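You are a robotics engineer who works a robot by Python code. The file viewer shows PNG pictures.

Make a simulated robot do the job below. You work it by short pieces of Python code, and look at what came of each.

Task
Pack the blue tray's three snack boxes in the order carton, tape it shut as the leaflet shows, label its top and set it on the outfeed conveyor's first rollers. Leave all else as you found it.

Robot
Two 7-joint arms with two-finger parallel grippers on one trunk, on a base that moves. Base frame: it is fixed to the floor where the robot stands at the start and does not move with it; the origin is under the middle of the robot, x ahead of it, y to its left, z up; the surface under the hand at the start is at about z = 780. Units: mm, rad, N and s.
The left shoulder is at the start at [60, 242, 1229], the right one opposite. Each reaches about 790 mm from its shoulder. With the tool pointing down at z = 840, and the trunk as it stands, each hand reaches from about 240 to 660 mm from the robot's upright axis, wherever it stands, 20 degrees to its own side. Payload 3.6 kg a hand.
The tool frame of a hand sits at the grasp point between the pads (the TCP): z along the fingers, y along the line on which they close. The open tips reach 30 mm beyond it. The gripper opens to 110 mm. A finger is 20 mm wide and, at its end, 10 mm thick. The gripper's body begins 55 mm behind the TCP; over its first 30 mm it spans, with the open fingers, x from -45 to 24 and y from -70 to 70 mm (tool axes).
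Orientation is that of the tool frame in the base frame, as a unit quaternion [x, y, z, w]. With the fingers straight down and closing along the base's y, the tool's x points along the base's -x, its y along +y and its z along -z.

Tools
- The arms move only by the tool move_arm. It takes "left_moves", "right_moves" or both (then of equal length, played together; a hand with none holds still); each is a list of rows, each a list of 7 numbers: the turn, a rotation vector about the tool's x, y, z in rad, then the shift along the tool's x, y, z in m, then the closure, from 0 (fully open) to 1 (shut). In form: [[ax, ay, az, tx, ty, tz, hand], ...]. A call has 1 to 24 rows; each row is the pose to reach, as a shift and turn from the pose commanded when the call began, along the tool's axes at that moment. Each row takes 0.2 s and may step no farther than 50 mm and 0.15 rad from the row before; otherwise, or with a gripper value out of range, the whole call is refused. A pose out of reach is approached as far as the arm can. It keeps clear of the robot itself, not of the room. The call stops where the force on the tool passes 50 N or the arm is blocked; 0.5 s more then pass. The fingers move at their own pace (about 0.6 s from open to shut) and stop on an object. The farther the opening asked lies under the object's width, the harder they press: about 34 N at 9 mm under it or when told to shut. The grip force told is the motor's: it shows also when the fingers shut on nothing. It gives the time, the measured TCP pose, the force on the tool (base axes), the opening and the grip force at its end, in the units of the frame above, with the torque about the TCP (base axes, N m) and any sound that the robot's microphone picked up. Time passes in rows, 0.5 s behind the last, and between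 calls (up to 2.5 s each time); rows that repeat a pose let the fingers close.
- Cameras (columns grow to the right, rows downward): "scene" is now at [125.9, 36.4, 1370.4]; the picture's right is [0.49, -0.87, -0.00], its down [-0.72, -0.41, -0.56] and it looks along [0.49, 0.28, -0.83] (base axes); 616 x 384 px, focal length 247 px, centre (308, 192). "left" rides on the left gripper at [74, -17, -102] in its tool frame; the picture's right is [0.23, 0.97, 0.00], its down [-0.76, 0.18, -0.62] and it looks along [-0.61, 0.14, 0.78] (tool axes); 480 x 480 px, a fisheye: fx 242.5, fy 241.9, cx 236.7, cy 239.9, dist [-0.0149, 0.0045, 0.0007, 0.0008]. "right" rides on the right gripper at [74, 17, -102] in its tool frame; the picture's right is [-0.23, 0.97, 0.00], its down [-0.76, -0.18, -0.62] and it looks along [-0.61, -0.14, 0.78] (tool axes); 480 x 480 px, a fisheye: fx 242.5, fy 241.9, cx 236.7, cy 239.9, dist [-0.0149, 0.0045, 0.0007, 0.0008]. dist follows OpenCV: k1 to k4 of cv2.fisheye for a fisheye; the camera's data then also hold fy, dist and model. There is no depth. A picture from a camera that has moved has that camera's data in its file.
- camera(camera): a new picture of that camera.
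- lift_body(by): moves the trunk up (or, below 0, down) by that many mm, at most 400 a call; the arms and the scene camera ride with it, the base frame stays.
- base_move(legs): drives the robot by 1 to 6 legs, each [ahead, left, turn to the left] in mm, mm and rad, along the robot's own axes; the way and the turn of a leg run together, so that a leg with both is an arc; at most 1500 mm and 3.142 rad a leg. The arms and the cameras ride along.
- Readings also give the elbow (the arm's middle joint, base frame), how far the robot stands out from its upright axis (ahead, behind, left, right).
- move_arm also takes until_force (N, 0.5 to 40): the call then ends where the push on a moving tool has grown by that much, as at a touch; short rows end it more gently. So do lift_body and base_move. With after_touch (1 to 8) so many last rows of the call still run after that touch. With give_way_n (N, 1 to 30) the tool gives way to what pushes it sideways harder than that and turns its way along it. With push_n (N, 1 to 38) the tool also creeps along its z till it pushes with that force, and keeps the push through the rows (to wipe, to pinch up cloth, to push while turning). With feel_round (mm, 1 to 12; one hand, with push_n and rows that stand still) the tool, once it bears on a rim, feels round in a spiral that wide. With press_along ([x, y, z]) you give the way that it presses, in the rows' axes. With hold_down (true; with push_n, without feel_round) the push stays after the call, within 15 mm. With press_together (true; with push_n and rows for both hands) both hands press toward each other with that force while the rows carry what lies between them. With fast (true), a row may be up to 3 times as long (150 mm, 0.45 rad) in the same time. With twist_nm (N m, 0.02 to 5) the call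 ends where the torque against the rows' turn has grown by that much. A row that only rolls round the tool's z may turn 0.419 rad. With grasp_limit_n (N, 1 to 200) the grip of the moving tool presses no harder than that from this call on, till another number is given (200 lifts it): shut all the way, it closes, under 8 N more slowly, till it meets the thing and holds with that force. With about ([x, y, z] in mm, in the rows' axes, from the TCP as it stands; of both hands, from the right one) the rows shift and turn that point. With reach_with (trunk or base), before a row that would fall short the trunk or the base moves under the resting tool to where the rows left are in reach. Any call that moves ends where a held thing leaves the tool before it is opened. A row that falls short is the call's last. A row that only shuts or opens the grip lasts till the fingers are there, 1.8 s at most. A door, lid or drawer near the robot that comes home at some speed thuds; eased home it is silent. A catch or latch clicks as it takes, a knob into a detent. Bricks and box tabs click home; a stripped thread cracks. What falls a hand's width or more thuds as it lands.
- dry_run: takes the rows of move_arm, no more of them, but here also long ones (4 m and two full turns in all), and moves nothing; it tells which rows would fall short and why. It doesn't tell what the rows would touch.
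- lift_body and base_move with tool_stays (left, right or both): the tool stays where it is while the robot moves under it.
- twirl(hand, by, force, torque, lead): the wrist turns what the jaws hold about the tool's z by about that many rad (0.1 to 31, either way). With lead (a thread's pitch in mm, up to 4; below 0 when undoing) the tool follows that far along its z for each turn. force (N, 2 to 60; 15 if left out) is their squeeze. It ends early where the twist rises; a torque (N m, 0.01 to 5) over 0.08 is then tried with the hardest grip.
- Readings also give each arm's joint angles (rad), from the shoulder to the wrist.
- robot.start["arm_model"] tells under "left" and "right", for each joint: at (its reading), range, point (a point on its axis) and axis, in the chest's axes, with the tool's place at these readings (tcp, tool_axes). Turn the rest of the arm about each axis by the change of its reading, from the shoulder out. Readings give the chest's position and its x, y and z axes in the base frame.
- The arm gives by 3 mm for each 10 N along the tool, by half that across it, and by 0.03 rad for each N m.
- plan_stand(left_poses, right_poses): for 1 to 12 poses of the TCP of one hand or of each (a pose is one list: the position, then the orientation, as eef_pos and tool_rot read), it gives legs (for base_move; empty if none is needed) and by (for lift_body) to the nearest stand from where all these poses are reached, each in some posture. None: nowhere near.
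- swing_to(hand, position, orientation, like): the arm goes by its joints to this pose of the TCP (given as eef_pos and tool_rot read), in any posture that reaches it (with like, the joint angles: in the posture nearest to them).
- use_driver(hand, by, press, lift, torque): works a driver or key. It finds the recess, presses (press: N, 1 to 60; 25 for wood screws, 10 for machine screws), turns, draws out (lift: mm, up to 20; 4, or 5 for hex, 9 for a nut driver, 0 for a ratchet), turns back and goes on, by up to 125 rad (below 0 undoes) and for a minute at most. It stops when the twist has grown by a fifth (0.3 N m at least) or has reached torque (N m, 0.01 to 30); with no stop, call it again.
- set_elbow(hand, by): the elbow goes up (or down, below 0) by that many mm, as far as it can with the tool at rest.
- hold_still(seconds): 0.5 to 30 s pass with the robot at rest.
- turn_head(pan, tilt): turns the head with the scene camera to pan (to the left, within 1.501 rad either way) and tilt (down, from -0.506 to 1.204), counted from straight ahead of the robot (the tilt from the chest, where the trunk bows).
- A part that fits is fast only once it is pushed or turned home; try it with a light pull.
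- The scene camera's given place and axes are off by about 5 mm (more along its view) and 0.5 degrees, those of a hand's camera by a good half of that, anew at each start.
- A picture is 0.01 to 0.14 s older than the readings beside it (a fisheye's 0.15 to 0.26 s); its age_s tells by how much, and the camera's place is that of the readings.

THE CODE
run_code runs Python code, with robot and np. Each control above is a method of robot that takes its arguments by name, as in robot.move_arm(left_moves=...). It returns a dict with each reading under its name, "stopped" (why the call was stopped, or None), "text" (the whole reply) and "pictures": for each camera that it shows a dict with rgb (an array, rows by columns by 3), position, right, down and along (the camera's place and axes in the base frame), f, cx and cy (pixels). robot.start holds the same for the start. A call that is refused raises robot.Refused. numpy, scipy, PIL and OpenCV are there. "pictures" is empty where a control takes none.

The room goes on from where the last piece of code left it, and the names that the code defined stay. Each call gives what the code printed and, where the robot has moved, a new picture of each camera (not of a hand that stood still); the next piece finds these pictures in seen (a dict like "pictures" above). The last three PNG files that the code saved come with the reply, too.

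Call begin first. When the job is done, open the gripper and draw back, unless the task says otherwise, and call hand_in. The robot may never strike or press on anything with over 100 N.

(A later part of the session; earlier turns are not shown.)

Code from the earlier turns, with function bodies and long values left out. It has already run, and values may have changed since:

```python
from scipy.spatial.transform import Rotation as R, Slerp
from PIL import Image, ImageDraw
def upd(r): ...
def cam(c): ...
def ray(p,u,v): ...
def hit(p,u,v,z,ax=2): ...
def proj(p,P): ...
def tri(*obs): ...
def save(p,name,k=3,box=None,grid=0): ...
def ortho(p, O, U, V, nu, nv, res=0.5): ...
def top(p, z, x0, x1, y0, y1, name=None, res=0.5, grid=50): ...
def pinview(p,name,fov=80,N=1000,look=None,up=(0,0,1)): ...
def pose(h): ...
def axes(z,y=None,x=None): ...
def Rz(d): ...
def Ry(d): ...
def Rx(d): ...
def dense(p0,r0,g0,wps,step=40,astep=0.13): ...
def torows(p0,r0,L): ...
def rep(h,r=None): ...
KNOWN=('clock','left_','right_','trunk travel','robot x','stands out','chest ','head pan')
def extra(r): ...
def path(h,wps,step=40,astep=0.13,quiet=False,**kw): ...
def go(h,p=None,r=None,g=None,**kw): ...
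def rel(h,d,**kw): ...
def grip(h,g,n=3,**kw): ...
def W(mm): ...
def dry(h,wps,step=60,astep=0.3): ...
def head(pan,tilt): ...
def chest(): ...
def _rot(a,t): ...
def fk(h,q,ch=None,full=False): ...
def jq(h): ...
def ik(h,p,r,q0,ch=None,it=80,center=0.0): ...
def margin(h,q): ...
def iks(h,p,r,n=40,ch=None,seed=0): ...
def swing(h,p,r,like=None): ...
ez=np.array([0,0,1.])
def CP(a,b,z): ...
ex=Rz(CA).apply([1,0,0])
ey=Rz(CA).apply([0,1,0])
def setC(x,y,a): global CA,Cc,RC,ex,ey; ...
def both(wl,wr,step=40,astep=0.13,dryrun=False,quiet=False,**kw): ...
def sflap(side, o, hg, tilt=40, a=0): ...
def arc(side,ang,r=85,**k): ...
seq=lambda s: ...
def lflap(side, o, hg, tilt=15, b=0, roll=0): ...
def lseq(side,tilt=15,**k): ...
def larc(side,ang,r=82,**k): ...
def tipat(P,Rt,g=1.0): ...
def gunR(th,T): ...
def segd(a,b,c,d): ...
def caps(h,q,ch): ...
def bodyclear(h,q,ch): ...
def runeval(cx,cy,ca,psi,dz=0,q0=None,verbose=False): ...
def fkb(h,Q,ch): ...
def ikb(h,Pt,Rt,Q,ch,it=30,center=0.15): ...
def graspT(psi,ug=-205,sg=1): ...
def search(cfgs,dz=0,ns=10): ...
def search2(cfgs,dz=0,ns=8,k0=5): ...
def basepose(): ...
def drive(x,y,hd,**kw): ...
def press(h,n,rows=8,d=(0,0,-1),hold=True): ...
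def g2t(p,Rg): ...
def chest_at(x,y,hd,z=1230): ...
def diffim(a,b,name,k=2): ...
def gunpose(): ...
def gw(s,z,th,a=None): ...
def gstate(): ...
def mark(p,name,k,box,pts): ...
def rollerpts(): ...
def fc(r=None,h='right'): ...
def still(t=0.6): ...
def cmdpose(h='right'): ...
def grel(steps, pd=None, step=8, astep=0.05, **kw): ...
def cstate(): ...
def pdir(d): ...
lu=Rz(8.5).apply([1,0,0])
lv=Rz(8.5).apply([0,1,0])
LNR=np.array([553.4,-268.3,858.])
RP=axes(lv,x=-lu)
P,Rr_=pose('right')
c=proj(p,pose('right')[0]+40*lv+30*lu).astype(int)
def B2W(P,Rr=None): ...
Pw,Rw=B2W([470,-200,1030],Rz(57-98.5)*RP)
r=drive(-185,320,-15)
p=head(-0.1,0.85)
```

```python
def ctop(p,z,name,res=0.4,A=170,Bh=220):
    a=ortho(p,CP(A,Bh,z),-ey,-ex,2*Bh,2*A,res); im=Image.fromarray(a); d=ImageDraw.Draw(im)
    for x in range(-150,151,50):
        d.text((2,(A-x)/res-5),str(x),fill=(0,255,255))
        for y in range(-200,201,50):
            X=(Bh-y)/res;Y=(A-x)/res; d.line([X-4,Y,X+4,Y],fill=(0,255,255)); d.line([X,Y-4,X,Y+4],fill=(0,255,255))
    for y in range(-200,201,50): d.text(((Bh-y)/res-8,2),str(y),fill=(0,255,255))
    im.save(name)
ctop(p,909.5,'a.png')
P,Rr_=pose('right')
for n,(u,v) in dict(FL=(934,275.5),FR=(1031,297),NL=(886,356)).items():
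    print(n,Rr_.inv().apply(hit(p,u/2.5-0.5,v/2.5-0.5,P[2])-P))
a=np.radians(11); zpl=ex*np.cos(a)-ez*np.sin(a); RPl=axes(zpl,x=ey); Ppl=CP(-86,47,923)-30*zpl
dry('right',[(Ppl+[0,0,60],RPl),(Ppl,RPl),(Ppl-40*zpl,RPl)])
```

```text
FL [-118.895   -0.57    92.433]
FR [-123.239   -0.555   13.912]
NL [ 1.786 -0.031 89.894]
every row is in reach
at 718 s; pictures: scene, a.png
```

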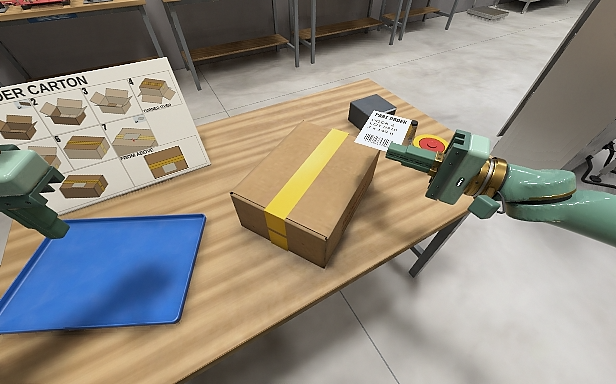

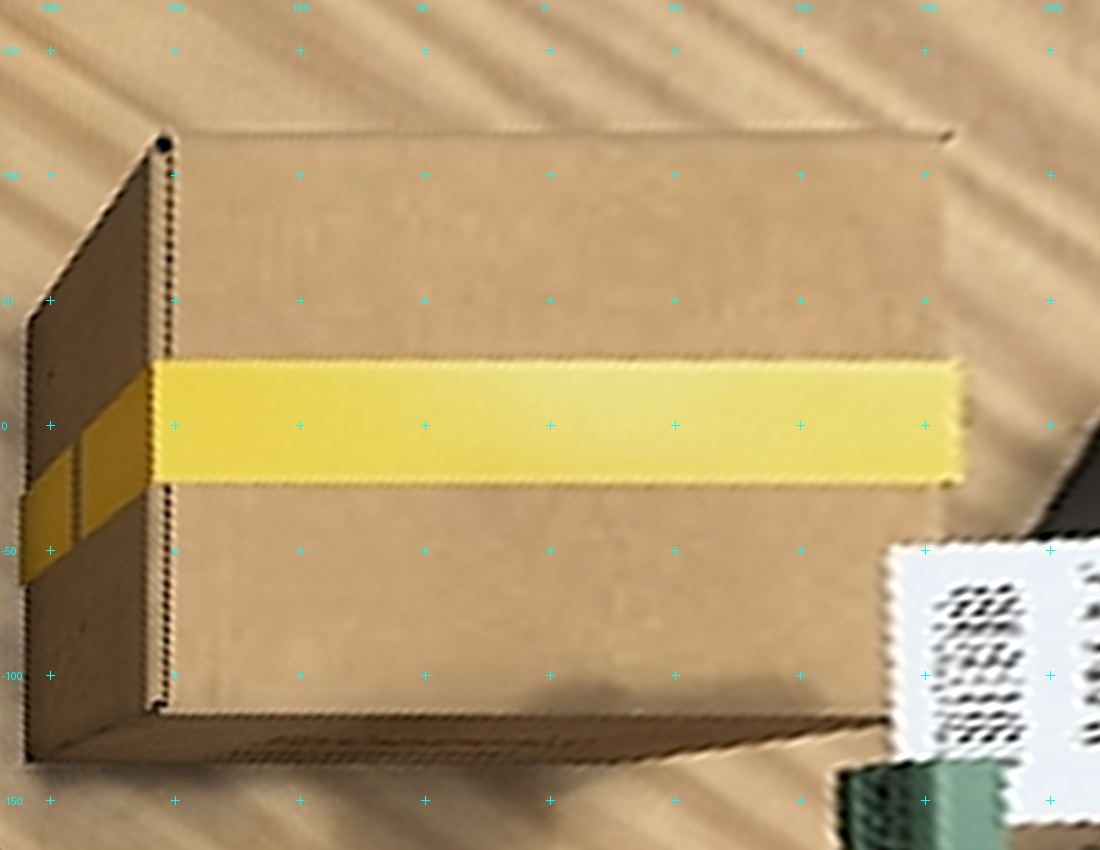

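```python
a=np.radians(14); zpl=ex*np.cos(a)-ez*np.sin(a); RPl=axes(zpl,x=ey); Ppl=CP(-28,49,910)-90*zpl
r=go('right',Ppl+[0,0,60],RPl,step=14,astep=0.04)
r=go('right',Ppl+[0,0,14],RPl,step=8); print(jq('right'))
RH3=axes(-0.15*ex-0.4*ey-0.9*ez,x=ey)
w=[tipat(CP(20,200,1030),RH3),tipat(CP(-30,10,985),RH3)]
dry('left',w+[tipat(CP(-30,0,908),RH3),tipat(CP(-85,-45,908),RH3)])
r=path('left',w,step=30)
pl=cam('left'); ctop(pl,925,'a.png'); p=cam('scene'); ctop(p,925,'b.png')
```

```text
> right joints allow a turn about the tool's z of: [1.396, -6.283]
right pos [251.1  77.8 992.3] z [ 0.74   0.627 -0.243] y [0.184 0.158 0.97 ] F [-0.6, 0.2, 0.7] T [-0.01, 0.0, 0.03] w 0.7 gf 1.2 stop: None
   > right joints allow a turn about the tool's z of: [1.571, -6.283]
right pos [252.1  75.2 944.6] z [ 0.74   0.627 -0.243] y [0.184 0.158 0.97 ] F [0.0, -1.1, 0.2] T [0.01, 0.04, 0.01] w 0.7 gf 1.1 stop: None
[ 1.147  1.105 -1.443  2.121  0.051 -0.101  2.71 ]
every row is in reach
   > left joints allow a turn about the tool's z of: [4.189, -1.92]
left pos [ 336.9  113.1 1010.7] z [ 0.146 -0.404 -0.903] y [ 0.753  0.637 -0.164] F [-0.9, -1.2, -0.9] T [-0.03, -0.01, 0.02] w 0.0 gf 26.4 stop: None
at 730 s; pictures: scene, right, left, a.png, b.png
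```

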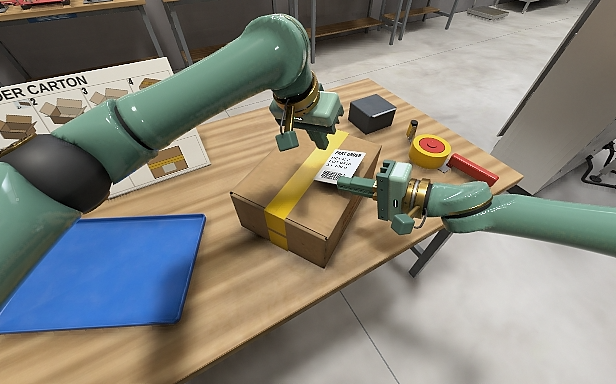

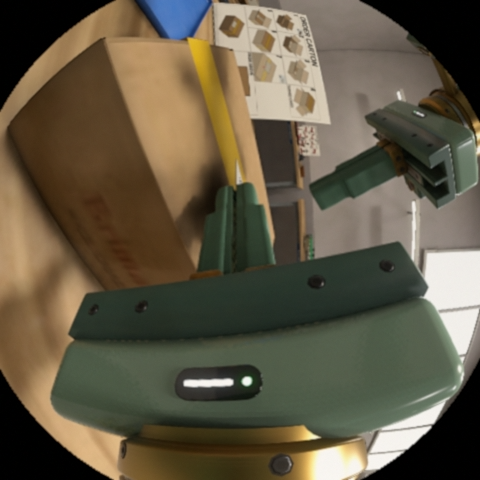

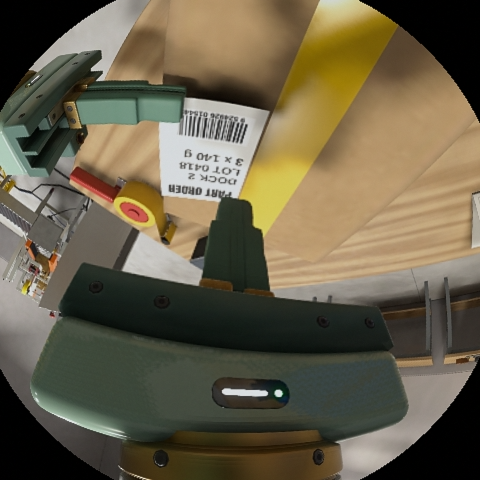

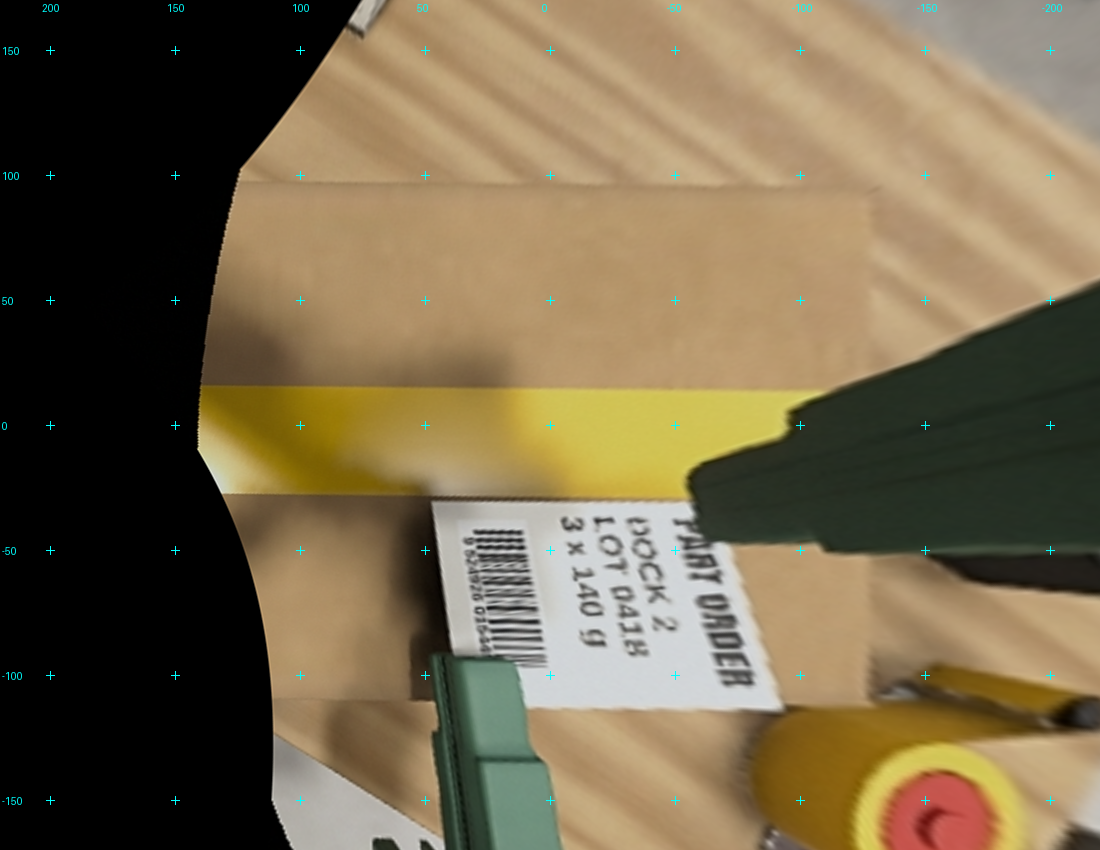

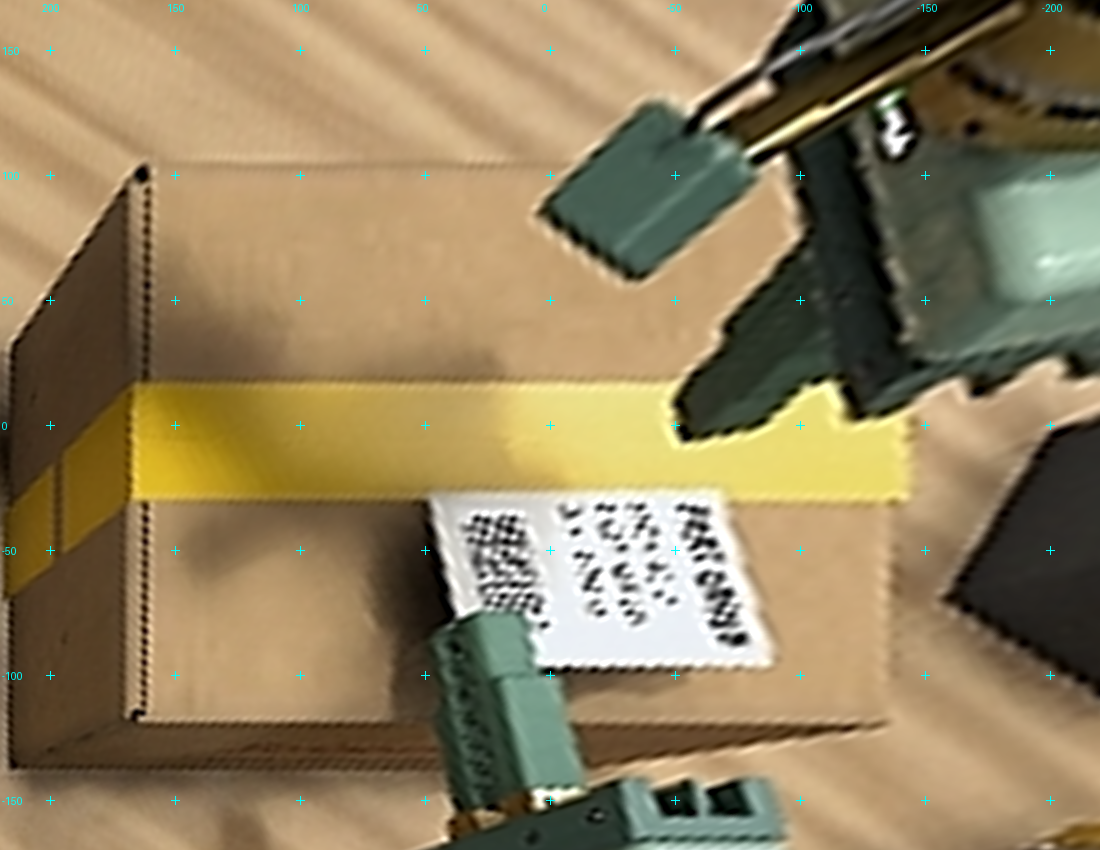

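```python
Ppl=CP(-28,57,910)-90*zpl
r=go('right',Ppl+[0,0,8],RPl,step=4)
r=go('right',Ppl+[0,0,-1],RPl,step=1.5,until_force=3)
r=upd(robot.hold_still(seconds=1)); extra(r); rep('right',r); print(Ppl)
pl=cam('left'); ctop(pl,910,'a.png'); p=cam('right'); save(p,'b.png',6,(160,120,320,280))
```

```text
> right joints allow a turn about the tool's z of: [1.571, -6.283]
right pos [244.8  82.5 938.2] z [ 0.739  0.628 -0.244] y [0.186 0.158 0.97 ] F [-0.3, 0.9, -0.3] T [0.03, 0.0, 0.0] w 0.7 gf 0.9 stop: None
   > right joints allow a turn about the tool's z of: [1.745, -6.283]
right pos [249.1  82.7 931.5] z [ 0.74   0.63  -0.237] y [0.183 0.151 0.972] F [-0.8, 0.3, -0.7] T [-0.02, 0.02, 0.05] w 0.7 gf 1.0 stop: None
right pos [249.   82.7 931.5] z [ 0.741  0.629 -0.237] y [0.184 0.15  0.971] F [0.2, -0.8, -0.1] T [-0.02, -0.02, 0.01] w 0.7 gf 1.1 stop: None
[246.732  82.162 931.773]
at 739 s; pictures: scene, right, a.png, b.png
```

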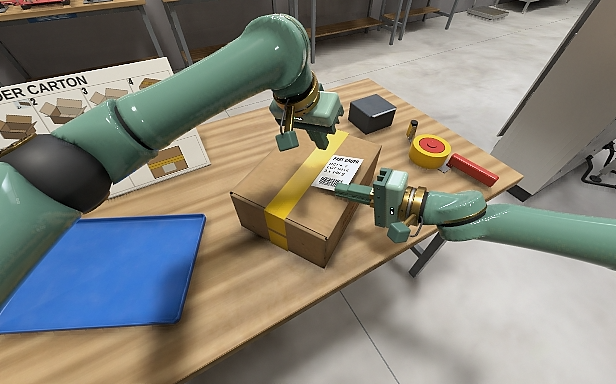

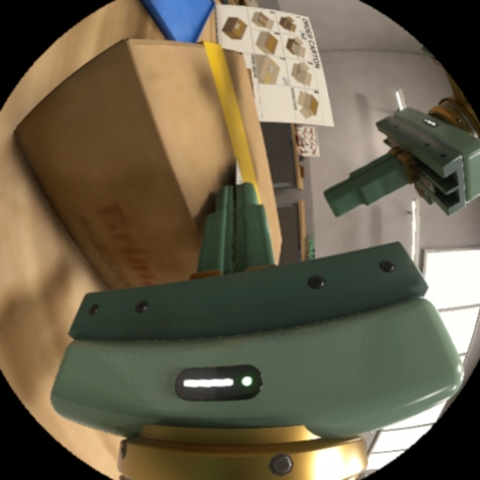

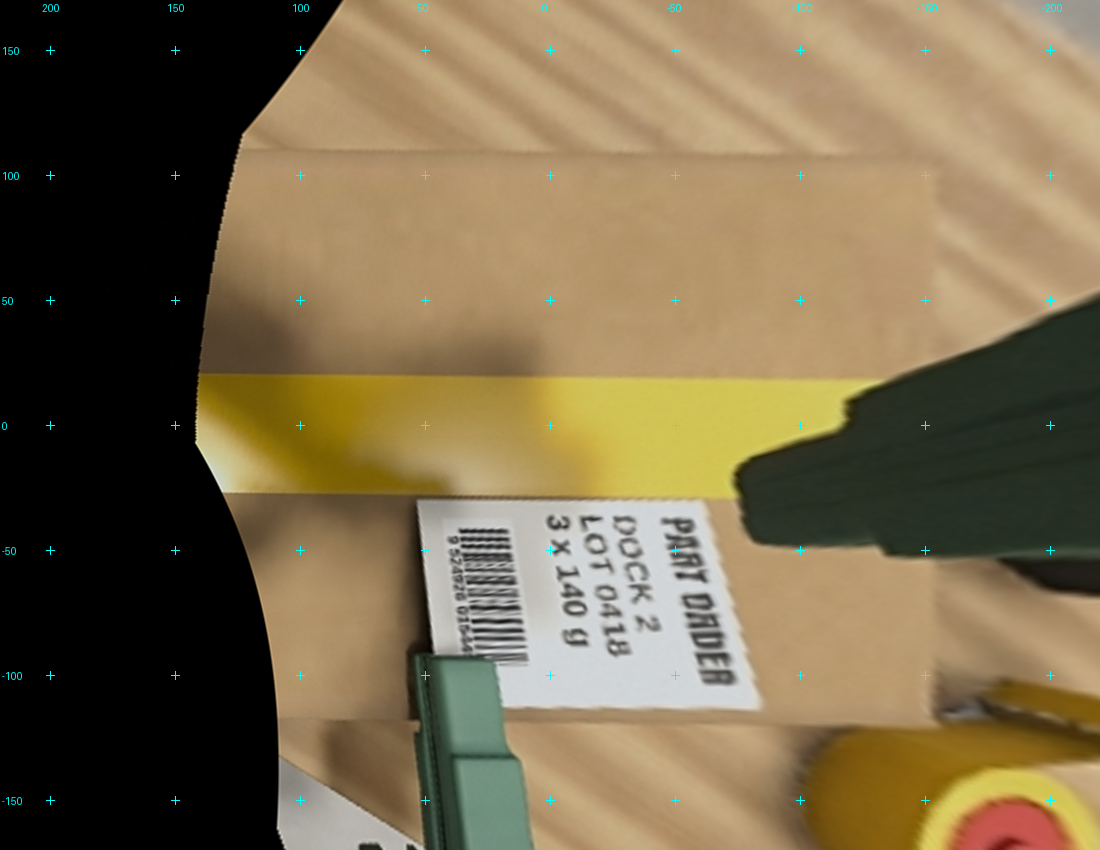

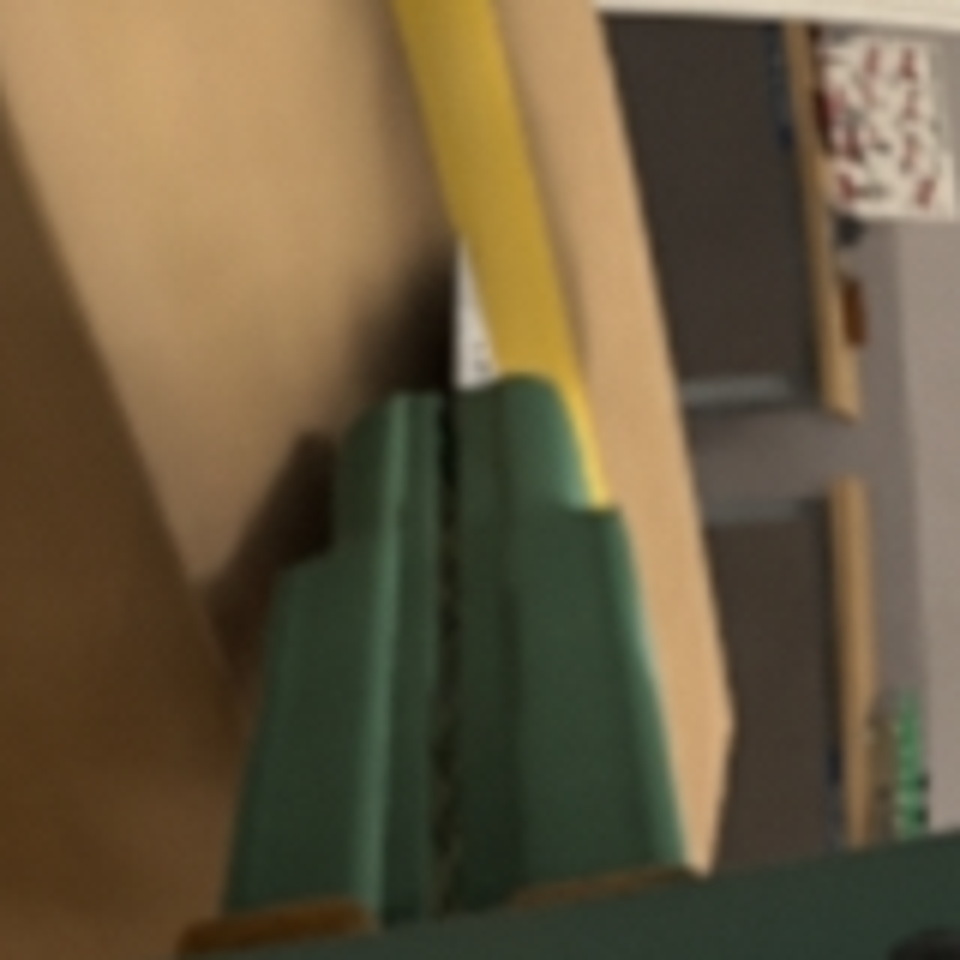

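```python
RH3=axes(-0.2*ey-0.98*ez,x=ey)
r=path('left',[tipat(CP(-27,5,935),RH3)],step=15)
pl=cam('left'); save(pl,'a.png',4,(100,80,380,300))
r=path('left',[tipat(CP(-27,5,908),RH3)],step=2,until_force=2.5)
r=press('left',4)
pl=cam('left'); save(pl,'b.png',4,(100,80,380,300)); p=cam('right'); save(p,'c.png',6,(160,120,320,280)); rep('right')
```

```text
> left joints allow a turn about the tool's z of: [4.014, -1.92]
left pos [343.6 105.2 966.9] z [ 0.128 -0.149 -0.98 ] y [0.764 0.646 0.001] F [0.8, -0.7, 0.3] T [-0.01, 0.02, 0.03] w 0.0 gf 26.0 stop: None
   > left joints allow a turn about the tool's z of: [4.014, -1.92]
   > stopped in row 14 (left hand): the force on the tool changed by as much as was asked; the commanded pose now lies on the row's line, as far along as the tool got
left pos [345.1 104.3 942.5] z [ 0.131 -0.15  -0.98 ] y [0.758 0.652 0.001] F [0.1, -0.3, 0.6] T [-0.01, -0.01, 0.02] w 0.0 gf 26.5 stop: stopped in row 14 (left hand): the force on the tool changed by as much as was asked; the commanded pose now lies on the row's line, as far along as the tool got
   > left joints allow a turn about the tool's z of: [4.014, -1.92]
left pos [342.2 104.5 941.8] z [ 0.132 -0.152 -0.98 ] y [0.758 0.652 0.   ] F [1.2, -0.2, 4.2] T [0.02, 0.01, 0.02] w 0.0 gf 26.4 stop: None
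right pos [248.8  82.6 931.4] z [ 0.741  0.629 -0.237] y [0.184 0.15  0.971] F [-0.9, -0.8, -0.7] T [-0.01, 0.04, -0.05] w 0.8 gf 1.2 stop: None
at 750 s; pictures: scene, left, a.png, b.png, c.png
```

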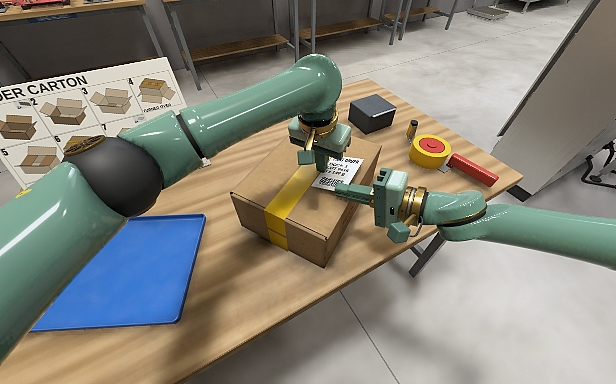

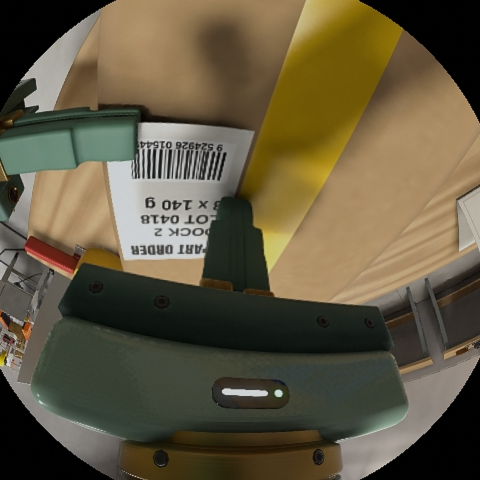

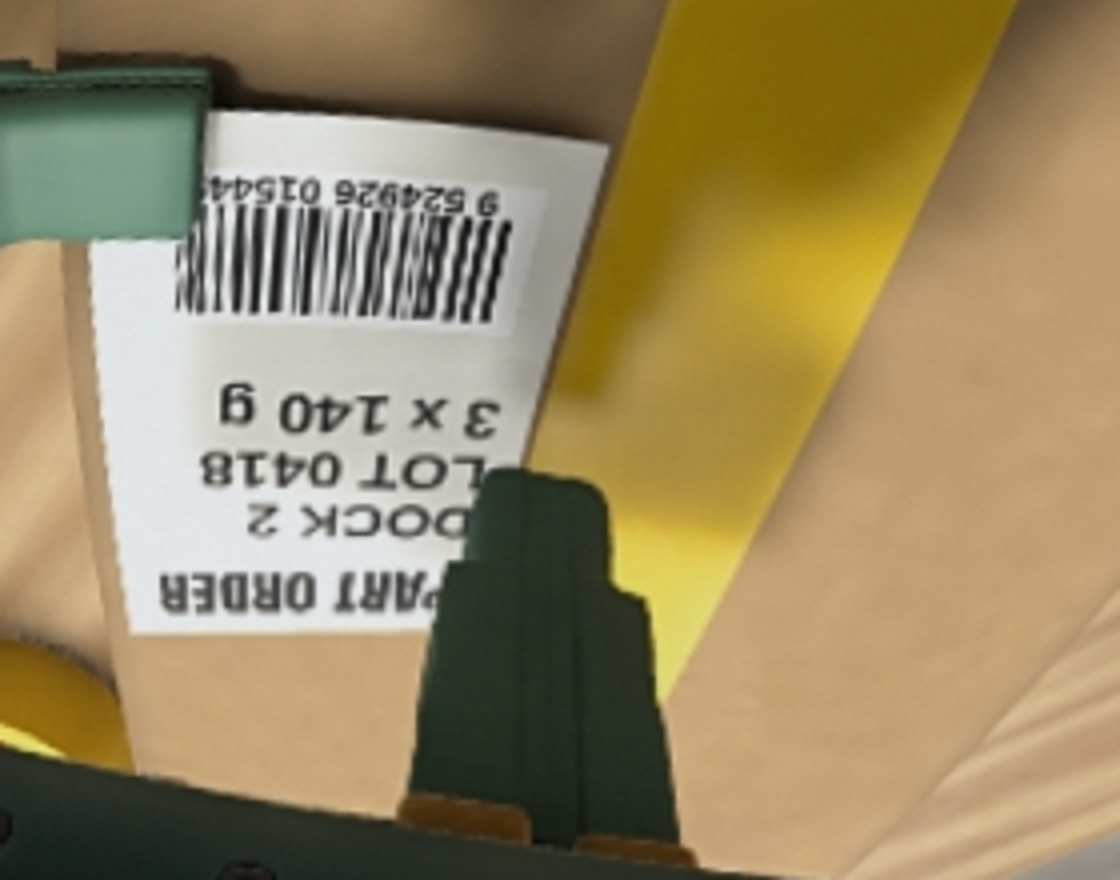

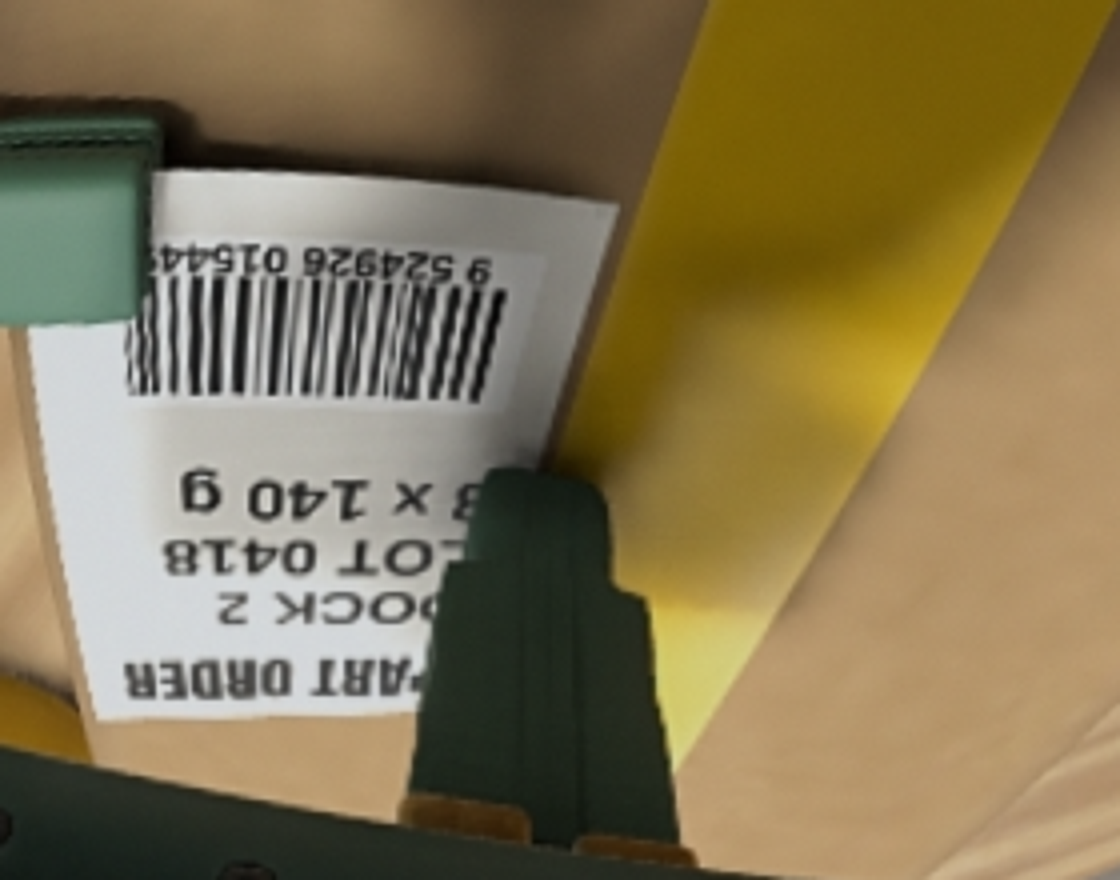

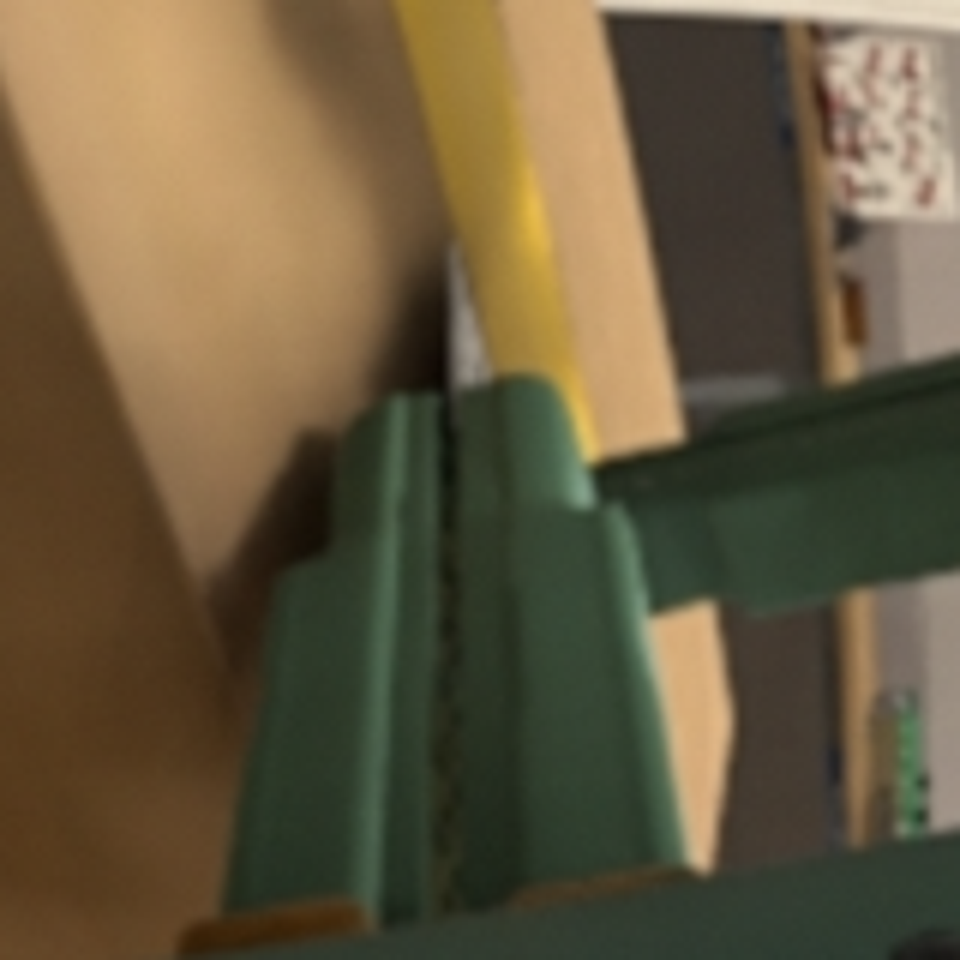

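```python
r=grip('right',W(6.5),n=4)
P,Rr_=pose('right'); d=-(zpl+ex)/np.linalg.norm(zpl+ex)
r=go('right',P+30*d,RPl,step=2.5,until_force=4)
r=upd(robot.hold_still(seconds=1)); extra(r); rep('left',r)
pl=cam('left'); save(pl,'b.png',4,(100,80,380,300)); p=cam('right'); save(p,'c.png',6,(160,100,320,260))
```

```text
> right joints allow a turn about the tool's z of: [1.745, -6.283]
right pos [249.   82.4 931. ] z [ 0.741  0.629 -0.237] y [0.184 0.15  0.971] F [0.1, 0.6, -0.5] T [-0.04, 0.0, 0.0] w 7.3 gf 0.0 stop: None
   > right joints allow a turn about the tool's z of: [1.745, -6.283]
right pos [225.3  62.  935. ] z [ 0.739  0.627 -0.245] y [0.187 0.158 0.97 ] F [-0.4, -0.4, 0.2] T [-0.02, -0.02, 0.0] w 7.0 gf 0.1 stop: None
left pos [343.8 104.3 940.3] z [ 0.13  -0.152 -0.98 ] y [ 0.758  0.652 -0.   ] F [0.5, 1.8, 3.7] T [0.03, 0.03, -0.01] w 0.0 gf 26.5 stop: None
at 759 s; pictures: scene, right, b.png, c.png
```

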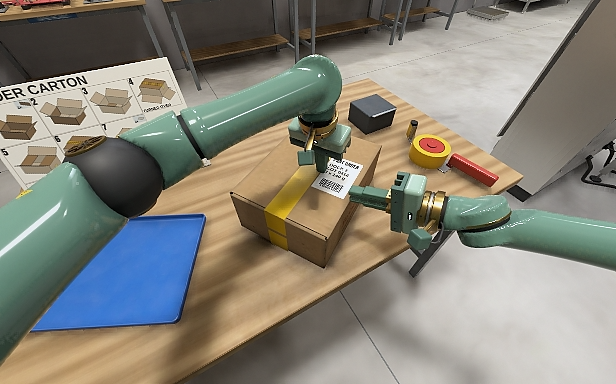

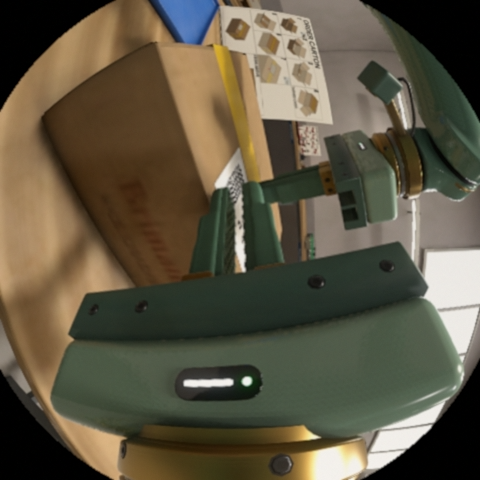

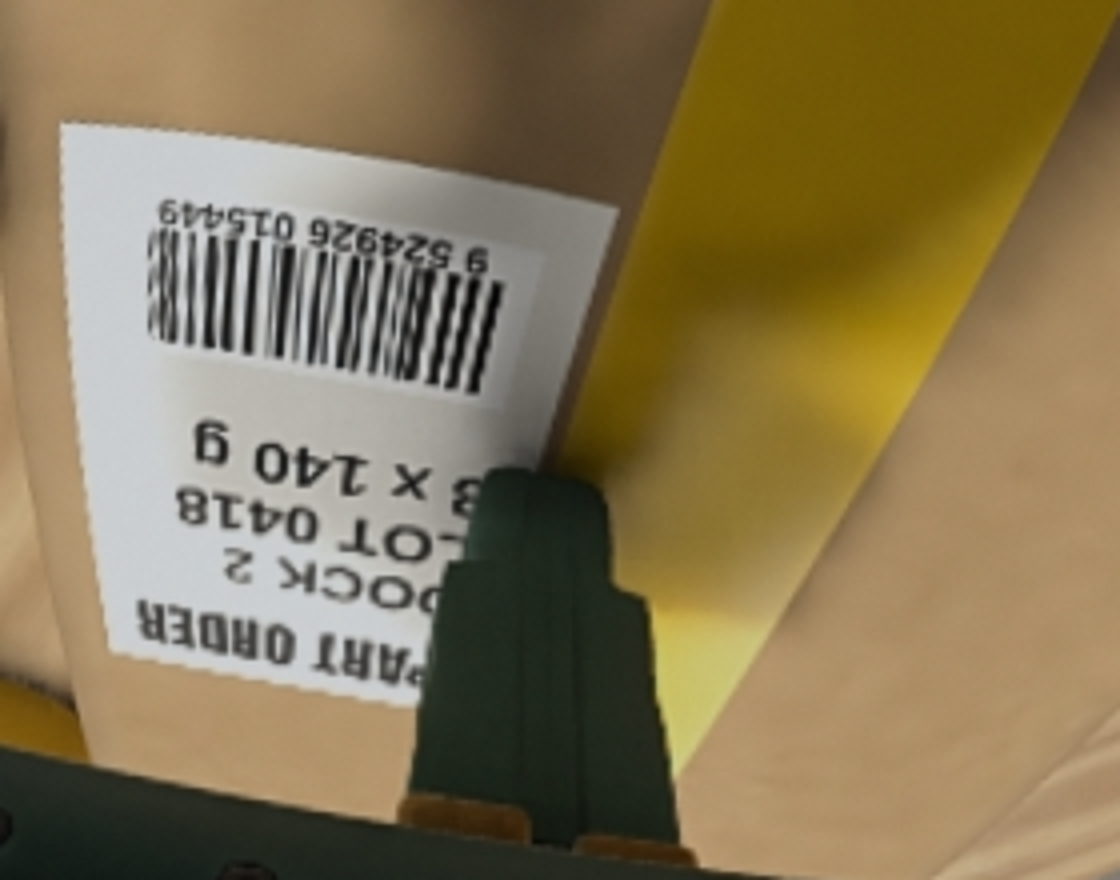

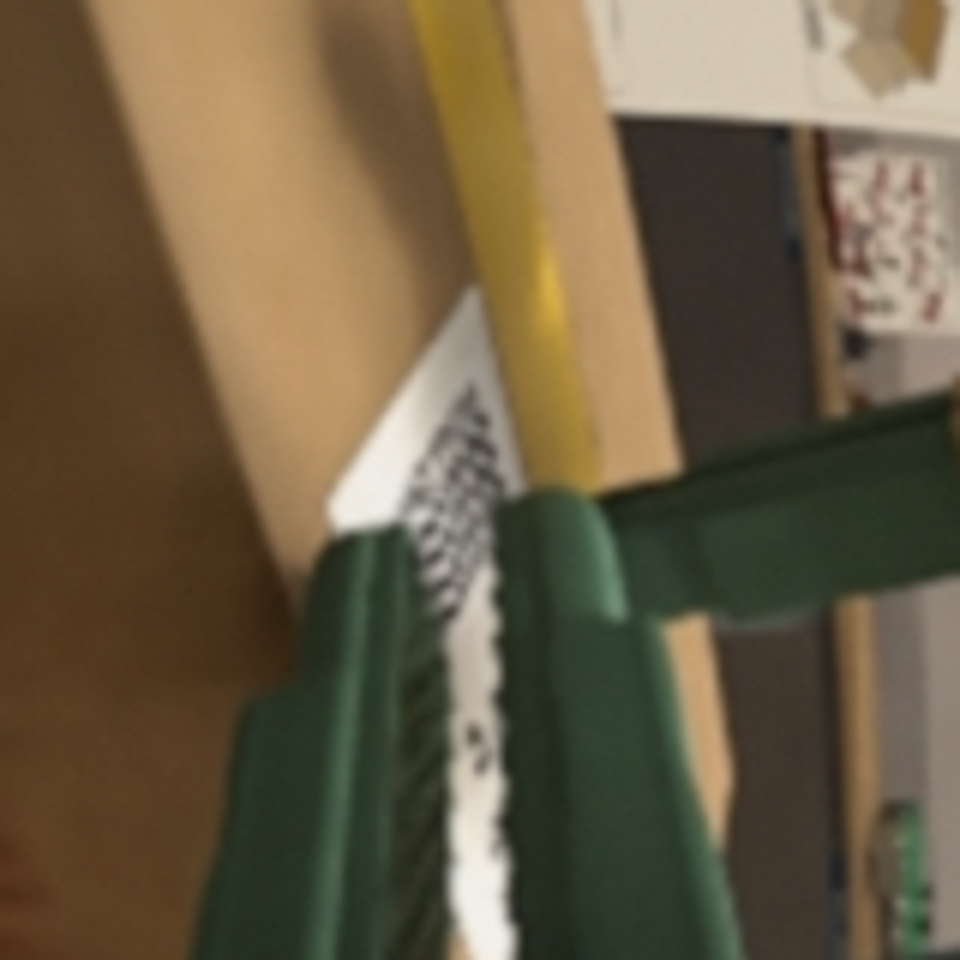

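```python
P,Rr_=pose('right')
r=path('right',[(P-40*ex+[0,0,30],),(P-60*ex-60*ey+[0,0,110],)],step=20)
r=rel('left',[0,0,12],step=6)
for a_,b_ in [(-65,0),(-44,38),(-86,38),(-86,-42),(-44,-42),(-65,-20),(-65,20)]:
    r=path('left',[tipat(CP(a_,b_,922),RH3)],step=15,quiet=True)
    r=path('left',[tipat(CP(a_,b_,906),RH3)],step=3,until_force=3,quiet=True)
    r=press('left',12,rows=10,hold=False)
    r=rel('left',[0,0,16],step=8,quiet=True)
r=path('left',[tipat(CP(-50,-20,1000),RH3)],step=25)
pl=cam('left'); ctop(pl,910,'a.png'); LAB0=pl
```

```text
> right joints allow a turn about the tool's z of: [0.175, -6.283]
right pos [ 219.5  -23.3 1045.9] z [ 0.738  0.628 -0.245] y [0.189 0.157 0.969] F [1.1, -0.6, 0.6] T [0.01, -0.01, 0.02] w 7.0 gf 0.0 stop: None
   > left joints allow a turn about the tool's z of: [4.014, -1.92]
left pos [344.5 104.7 950.8] z [ 0.131 -0.15  -0.98 ] y [0.758 0.652 0.001] F [0.7, 1.0, 0.6] T [0.01, 0.01, 0.04] w 0.0 gf 26.4 stop: None
   > left joints allow a turn about the tool's z of: [4.189, -1.92]
   > left joints allow a turn about the tool's z of: [4.014, -1.92]
   > stopped in row 6 (left hand): the force on the tool changed by as much as was asked; the commanded pose now lies on the row's line, as far along as the tool got
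   > left joints allow a turn about the tool's z of: [4.014, -1.92]
left pos [317.7  75.  941.1] z [ 0.128 -0.15  -0.98 ] y [0.764 0.645 0.001] F [-0.3, 0.9, 11.9] T [0.07, 0.05, -0.01] w 0.0 gf 26.5 stop: None
   > left joints allow a turn about the tool's z of: [4.014, -1.92]
   > left joints allow a turn about the tool's z of: [4.189, -1.745]
   > left joints allow a turn about the tool's z of: [4.189, -1.745]
   > stopped in row 5 (left hand): the force on the tool changed by as much as was asked; the commanded pose now lies on the row's line, as far along as the tool got
   > left joints allow a turn about the tool's z of: [4.189, -1.745]
left pos [309.  118.4 942.6] z [ 0.135 -0.15  -0.979] y [0.758 0.652 0.005] F [1.4, 0.5, 12.2] T [0.02, -0.03, 0.0] w 0.0 gf 26.4 stop: None
   > left joints allow a turn about the tool's z of: [4.189, -1.745]
   > left joints allow a turn about the tool's z of: [4.363, -1.745]
   > left joints allow a turn about the tool's z of: [4.363, -1.745]
   > stopped in row 6 (left hand): the force on the tool changed by as much as was asked; the commanded pose now lies on the row's line, as far along as the tool got
   > left joints allow a turn about the tool's z of: [4.363, -1.745]
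left pos [275.7  91.6 941.2] z [ 0.135 -0.153 -0.979] y [0.762 0.647 0.005] F [0.8, 1.8, 11.1] T [0.02, 0.02, -0.02] w 0.0 gf 26.5 stop: None
   > left joints allow a turn about the tool's z of: [4.363, -1.745]
   > left joints allow a turn about the tool's z of: [3.84, -2.094]
   > left joints allow a turn about the tool's z of: [3.84, -2.094]
   > stopped in row 6 (left hand): the force on the tool changed by as much as was asked; the commanded pose now lies on the row's line, as far along as the tool got
   > left joints allow a turn about the tool's z of: [3.84, -2.094]
left pos [328.2  32.4 941.9] z [ 0.126 -0.155 -0.98 ] y [ 0.763  0.647 -0.004] F [0.3, 1.2, 11.3] T [0.06, 0.03, -0.01] w 0.0 gf 26.1 stop: None
   > left joints allow a turn about the tool's z of: [3.84, -2.094]
   > left joints allow a turn about the tool's z of: [3.84, -2.269]
   > left joints allow a turn about the tool's z of: [3.84, -2.269]
   > stopped in row 6 (left hand): the force on the tool changed by as much as was asked; the commanded pose now lies on the row's line, as far along as the tool got
   > left joints allow a turn about the tool's z of: [3.84, -2.269]
left pos [361.4  59.1 941.2] z [ 0.137 -0.153 -0.979] y [0.761 0.649 0.005] F [0.2, 0.7, 11.8] T [0.06, 0.0, 0.02] w 0.0 gf 26.7 stop: None
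   > left joints allow a turn about the tool's z of: [3.84, -2.094]
   > left joints allow a turn about the tool's z of: [4.014, -2.094]
   > left joints allow a turn about the tool's z of: [4.014, -2.094]
   > stopped in row 5 (left hand): the force on the tool changed by as much as was asked; the commanded pose now lies on the row's line, as far along as the tool got
   > left joints allow a turn about the tool's z of: [4.014, -2.094]
left pos [330.   61.1 940.9] z [ 0.131 -0.153 -0.98 ] y [0.761 0.649 0.001] F [0.1, -1.2, 12.1] T [-0.01, 0.04, -0.02] w 0.0 gf 26.0 stop: None
   > left joints allow a turn about the tool's z of: [4.014, -2.094]
   > left joints allow a turn about the tool's z of: [4.189, -2.443]
   > left joints allow a turn about the tool's z of: [4.189, -2.443]
   > stopped in row 6 (left hand): the force on the tool changed by as much as was asked; the commanded pose now lies on the row's line, as far along as the tool got
   > left joints allow a turn about the tool's z of: [4.189, -2.443]
left pos [303.8  91.9 941. ] z [ 0.135 -0.153 -0.979] y [0.765 0.644 0.005] F [0.6, 1.2, 11.3] T [0.06, 0.06, -0.01] w 0.0 gf 26.6 stop: None
   > left joints allow a turn about the tool's z of: [4.189, -2.443]
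   > left joints allow a turn about the tool's z of: [4.014, -2.094]
left pos [ 344.5   71.2 1030.2] z [ 0.126 -0.15  -0.981] y [ 0.763  0.647 -0.001] F [-0.1, -0.9, -0.6] T [0.0, 0.02, -0.03] w 0.0 gf 26.5 stop: None
at 816 s; pictures: scene, right, left, a.png
```

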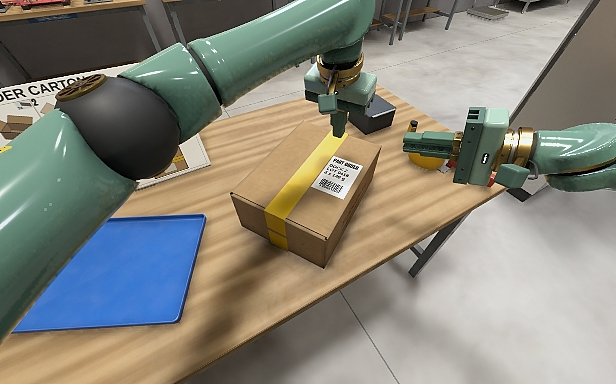

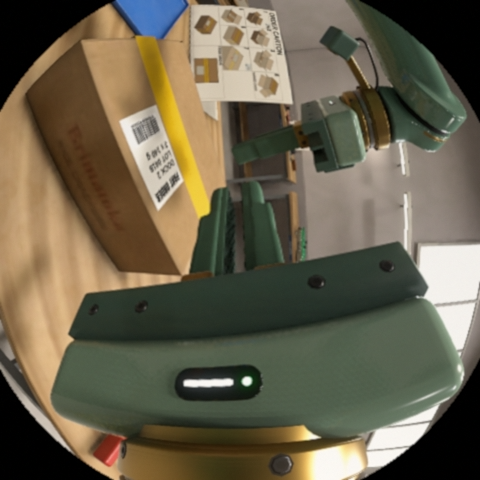

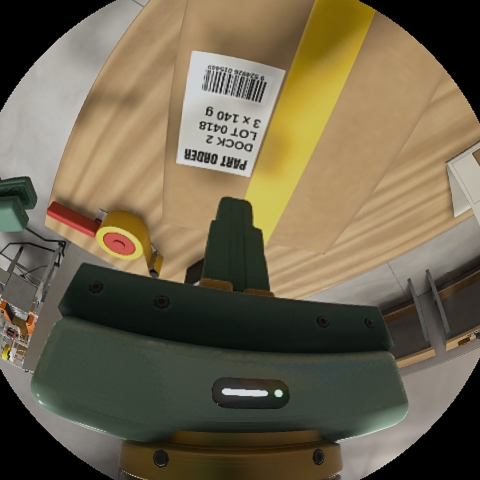

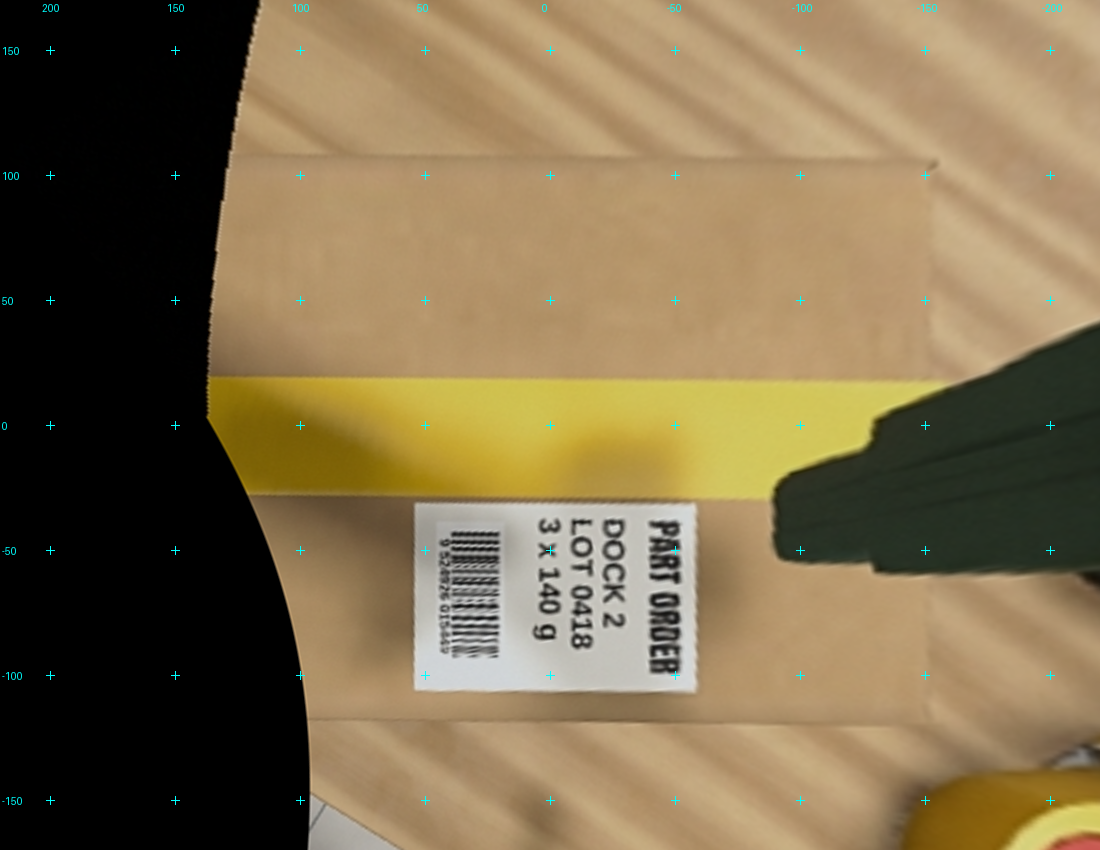

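```python
_extra=extra
def extra(r):
    for l in r['text'].split('\n'):
        if l.strip() and not l.startswith(KNOWN) and 'joints allow' not in l and 'changed by as much as was asked' not in l: print('   >',l[:500])
r=path('left',[tipat(CP(-65,-5,922),RH3)],step=20,quiet=True)
r=path('left',[tipat(CP(-65,-5,906),RH3)],step=3,until_force=2.5,quiet=True)
r=press('left',3.5,rows=6,hold=False)
P,Rr_=pose('left'); pa=[float(v) for v in Rr_.inv().apply([0,0,-1])]
r=go('left',P+12*ey,Rr_,step=1.5,push_n=3.5,press_along=pa)
r=rel('left',[0,0,16],step=8,quiet=True)
r=path('left',[tipat(CP(-50,-20,1000),RH3)],step=25)
pl=cam('left'); ctop(pl,910,'a.png')
```

```text
left pos [319.1  72.1 940.8] z [ 0.132 -0.151 -0.98 ] y [0.761 0.649 0.003] F [0.6, -0.9, 3.4] T [-0.06, -0.04, 0.0] w 0.0 gf 26.0 stop: None
left pos [313.5  80.6 941. ] z [ 0.134 -0.156 -0.979] y [0.76  0.65  0.001] F [2.2, -1.8, 2.6] T [-0.06, -0.06, 0.0] w 0.0 gf 26.5 stop: None
left pos [ 342.7   70.5 1030.1] z [ 0.127 -0.153 -0.98 ] y [ 0.763  0.647 -0.002] F [0.5, 0.3, -0.7] T [-0.02, -0.02, -0.01] w 0.0 gf 25.9 stop: None
at 830 s; pictures: scene, a.png
```

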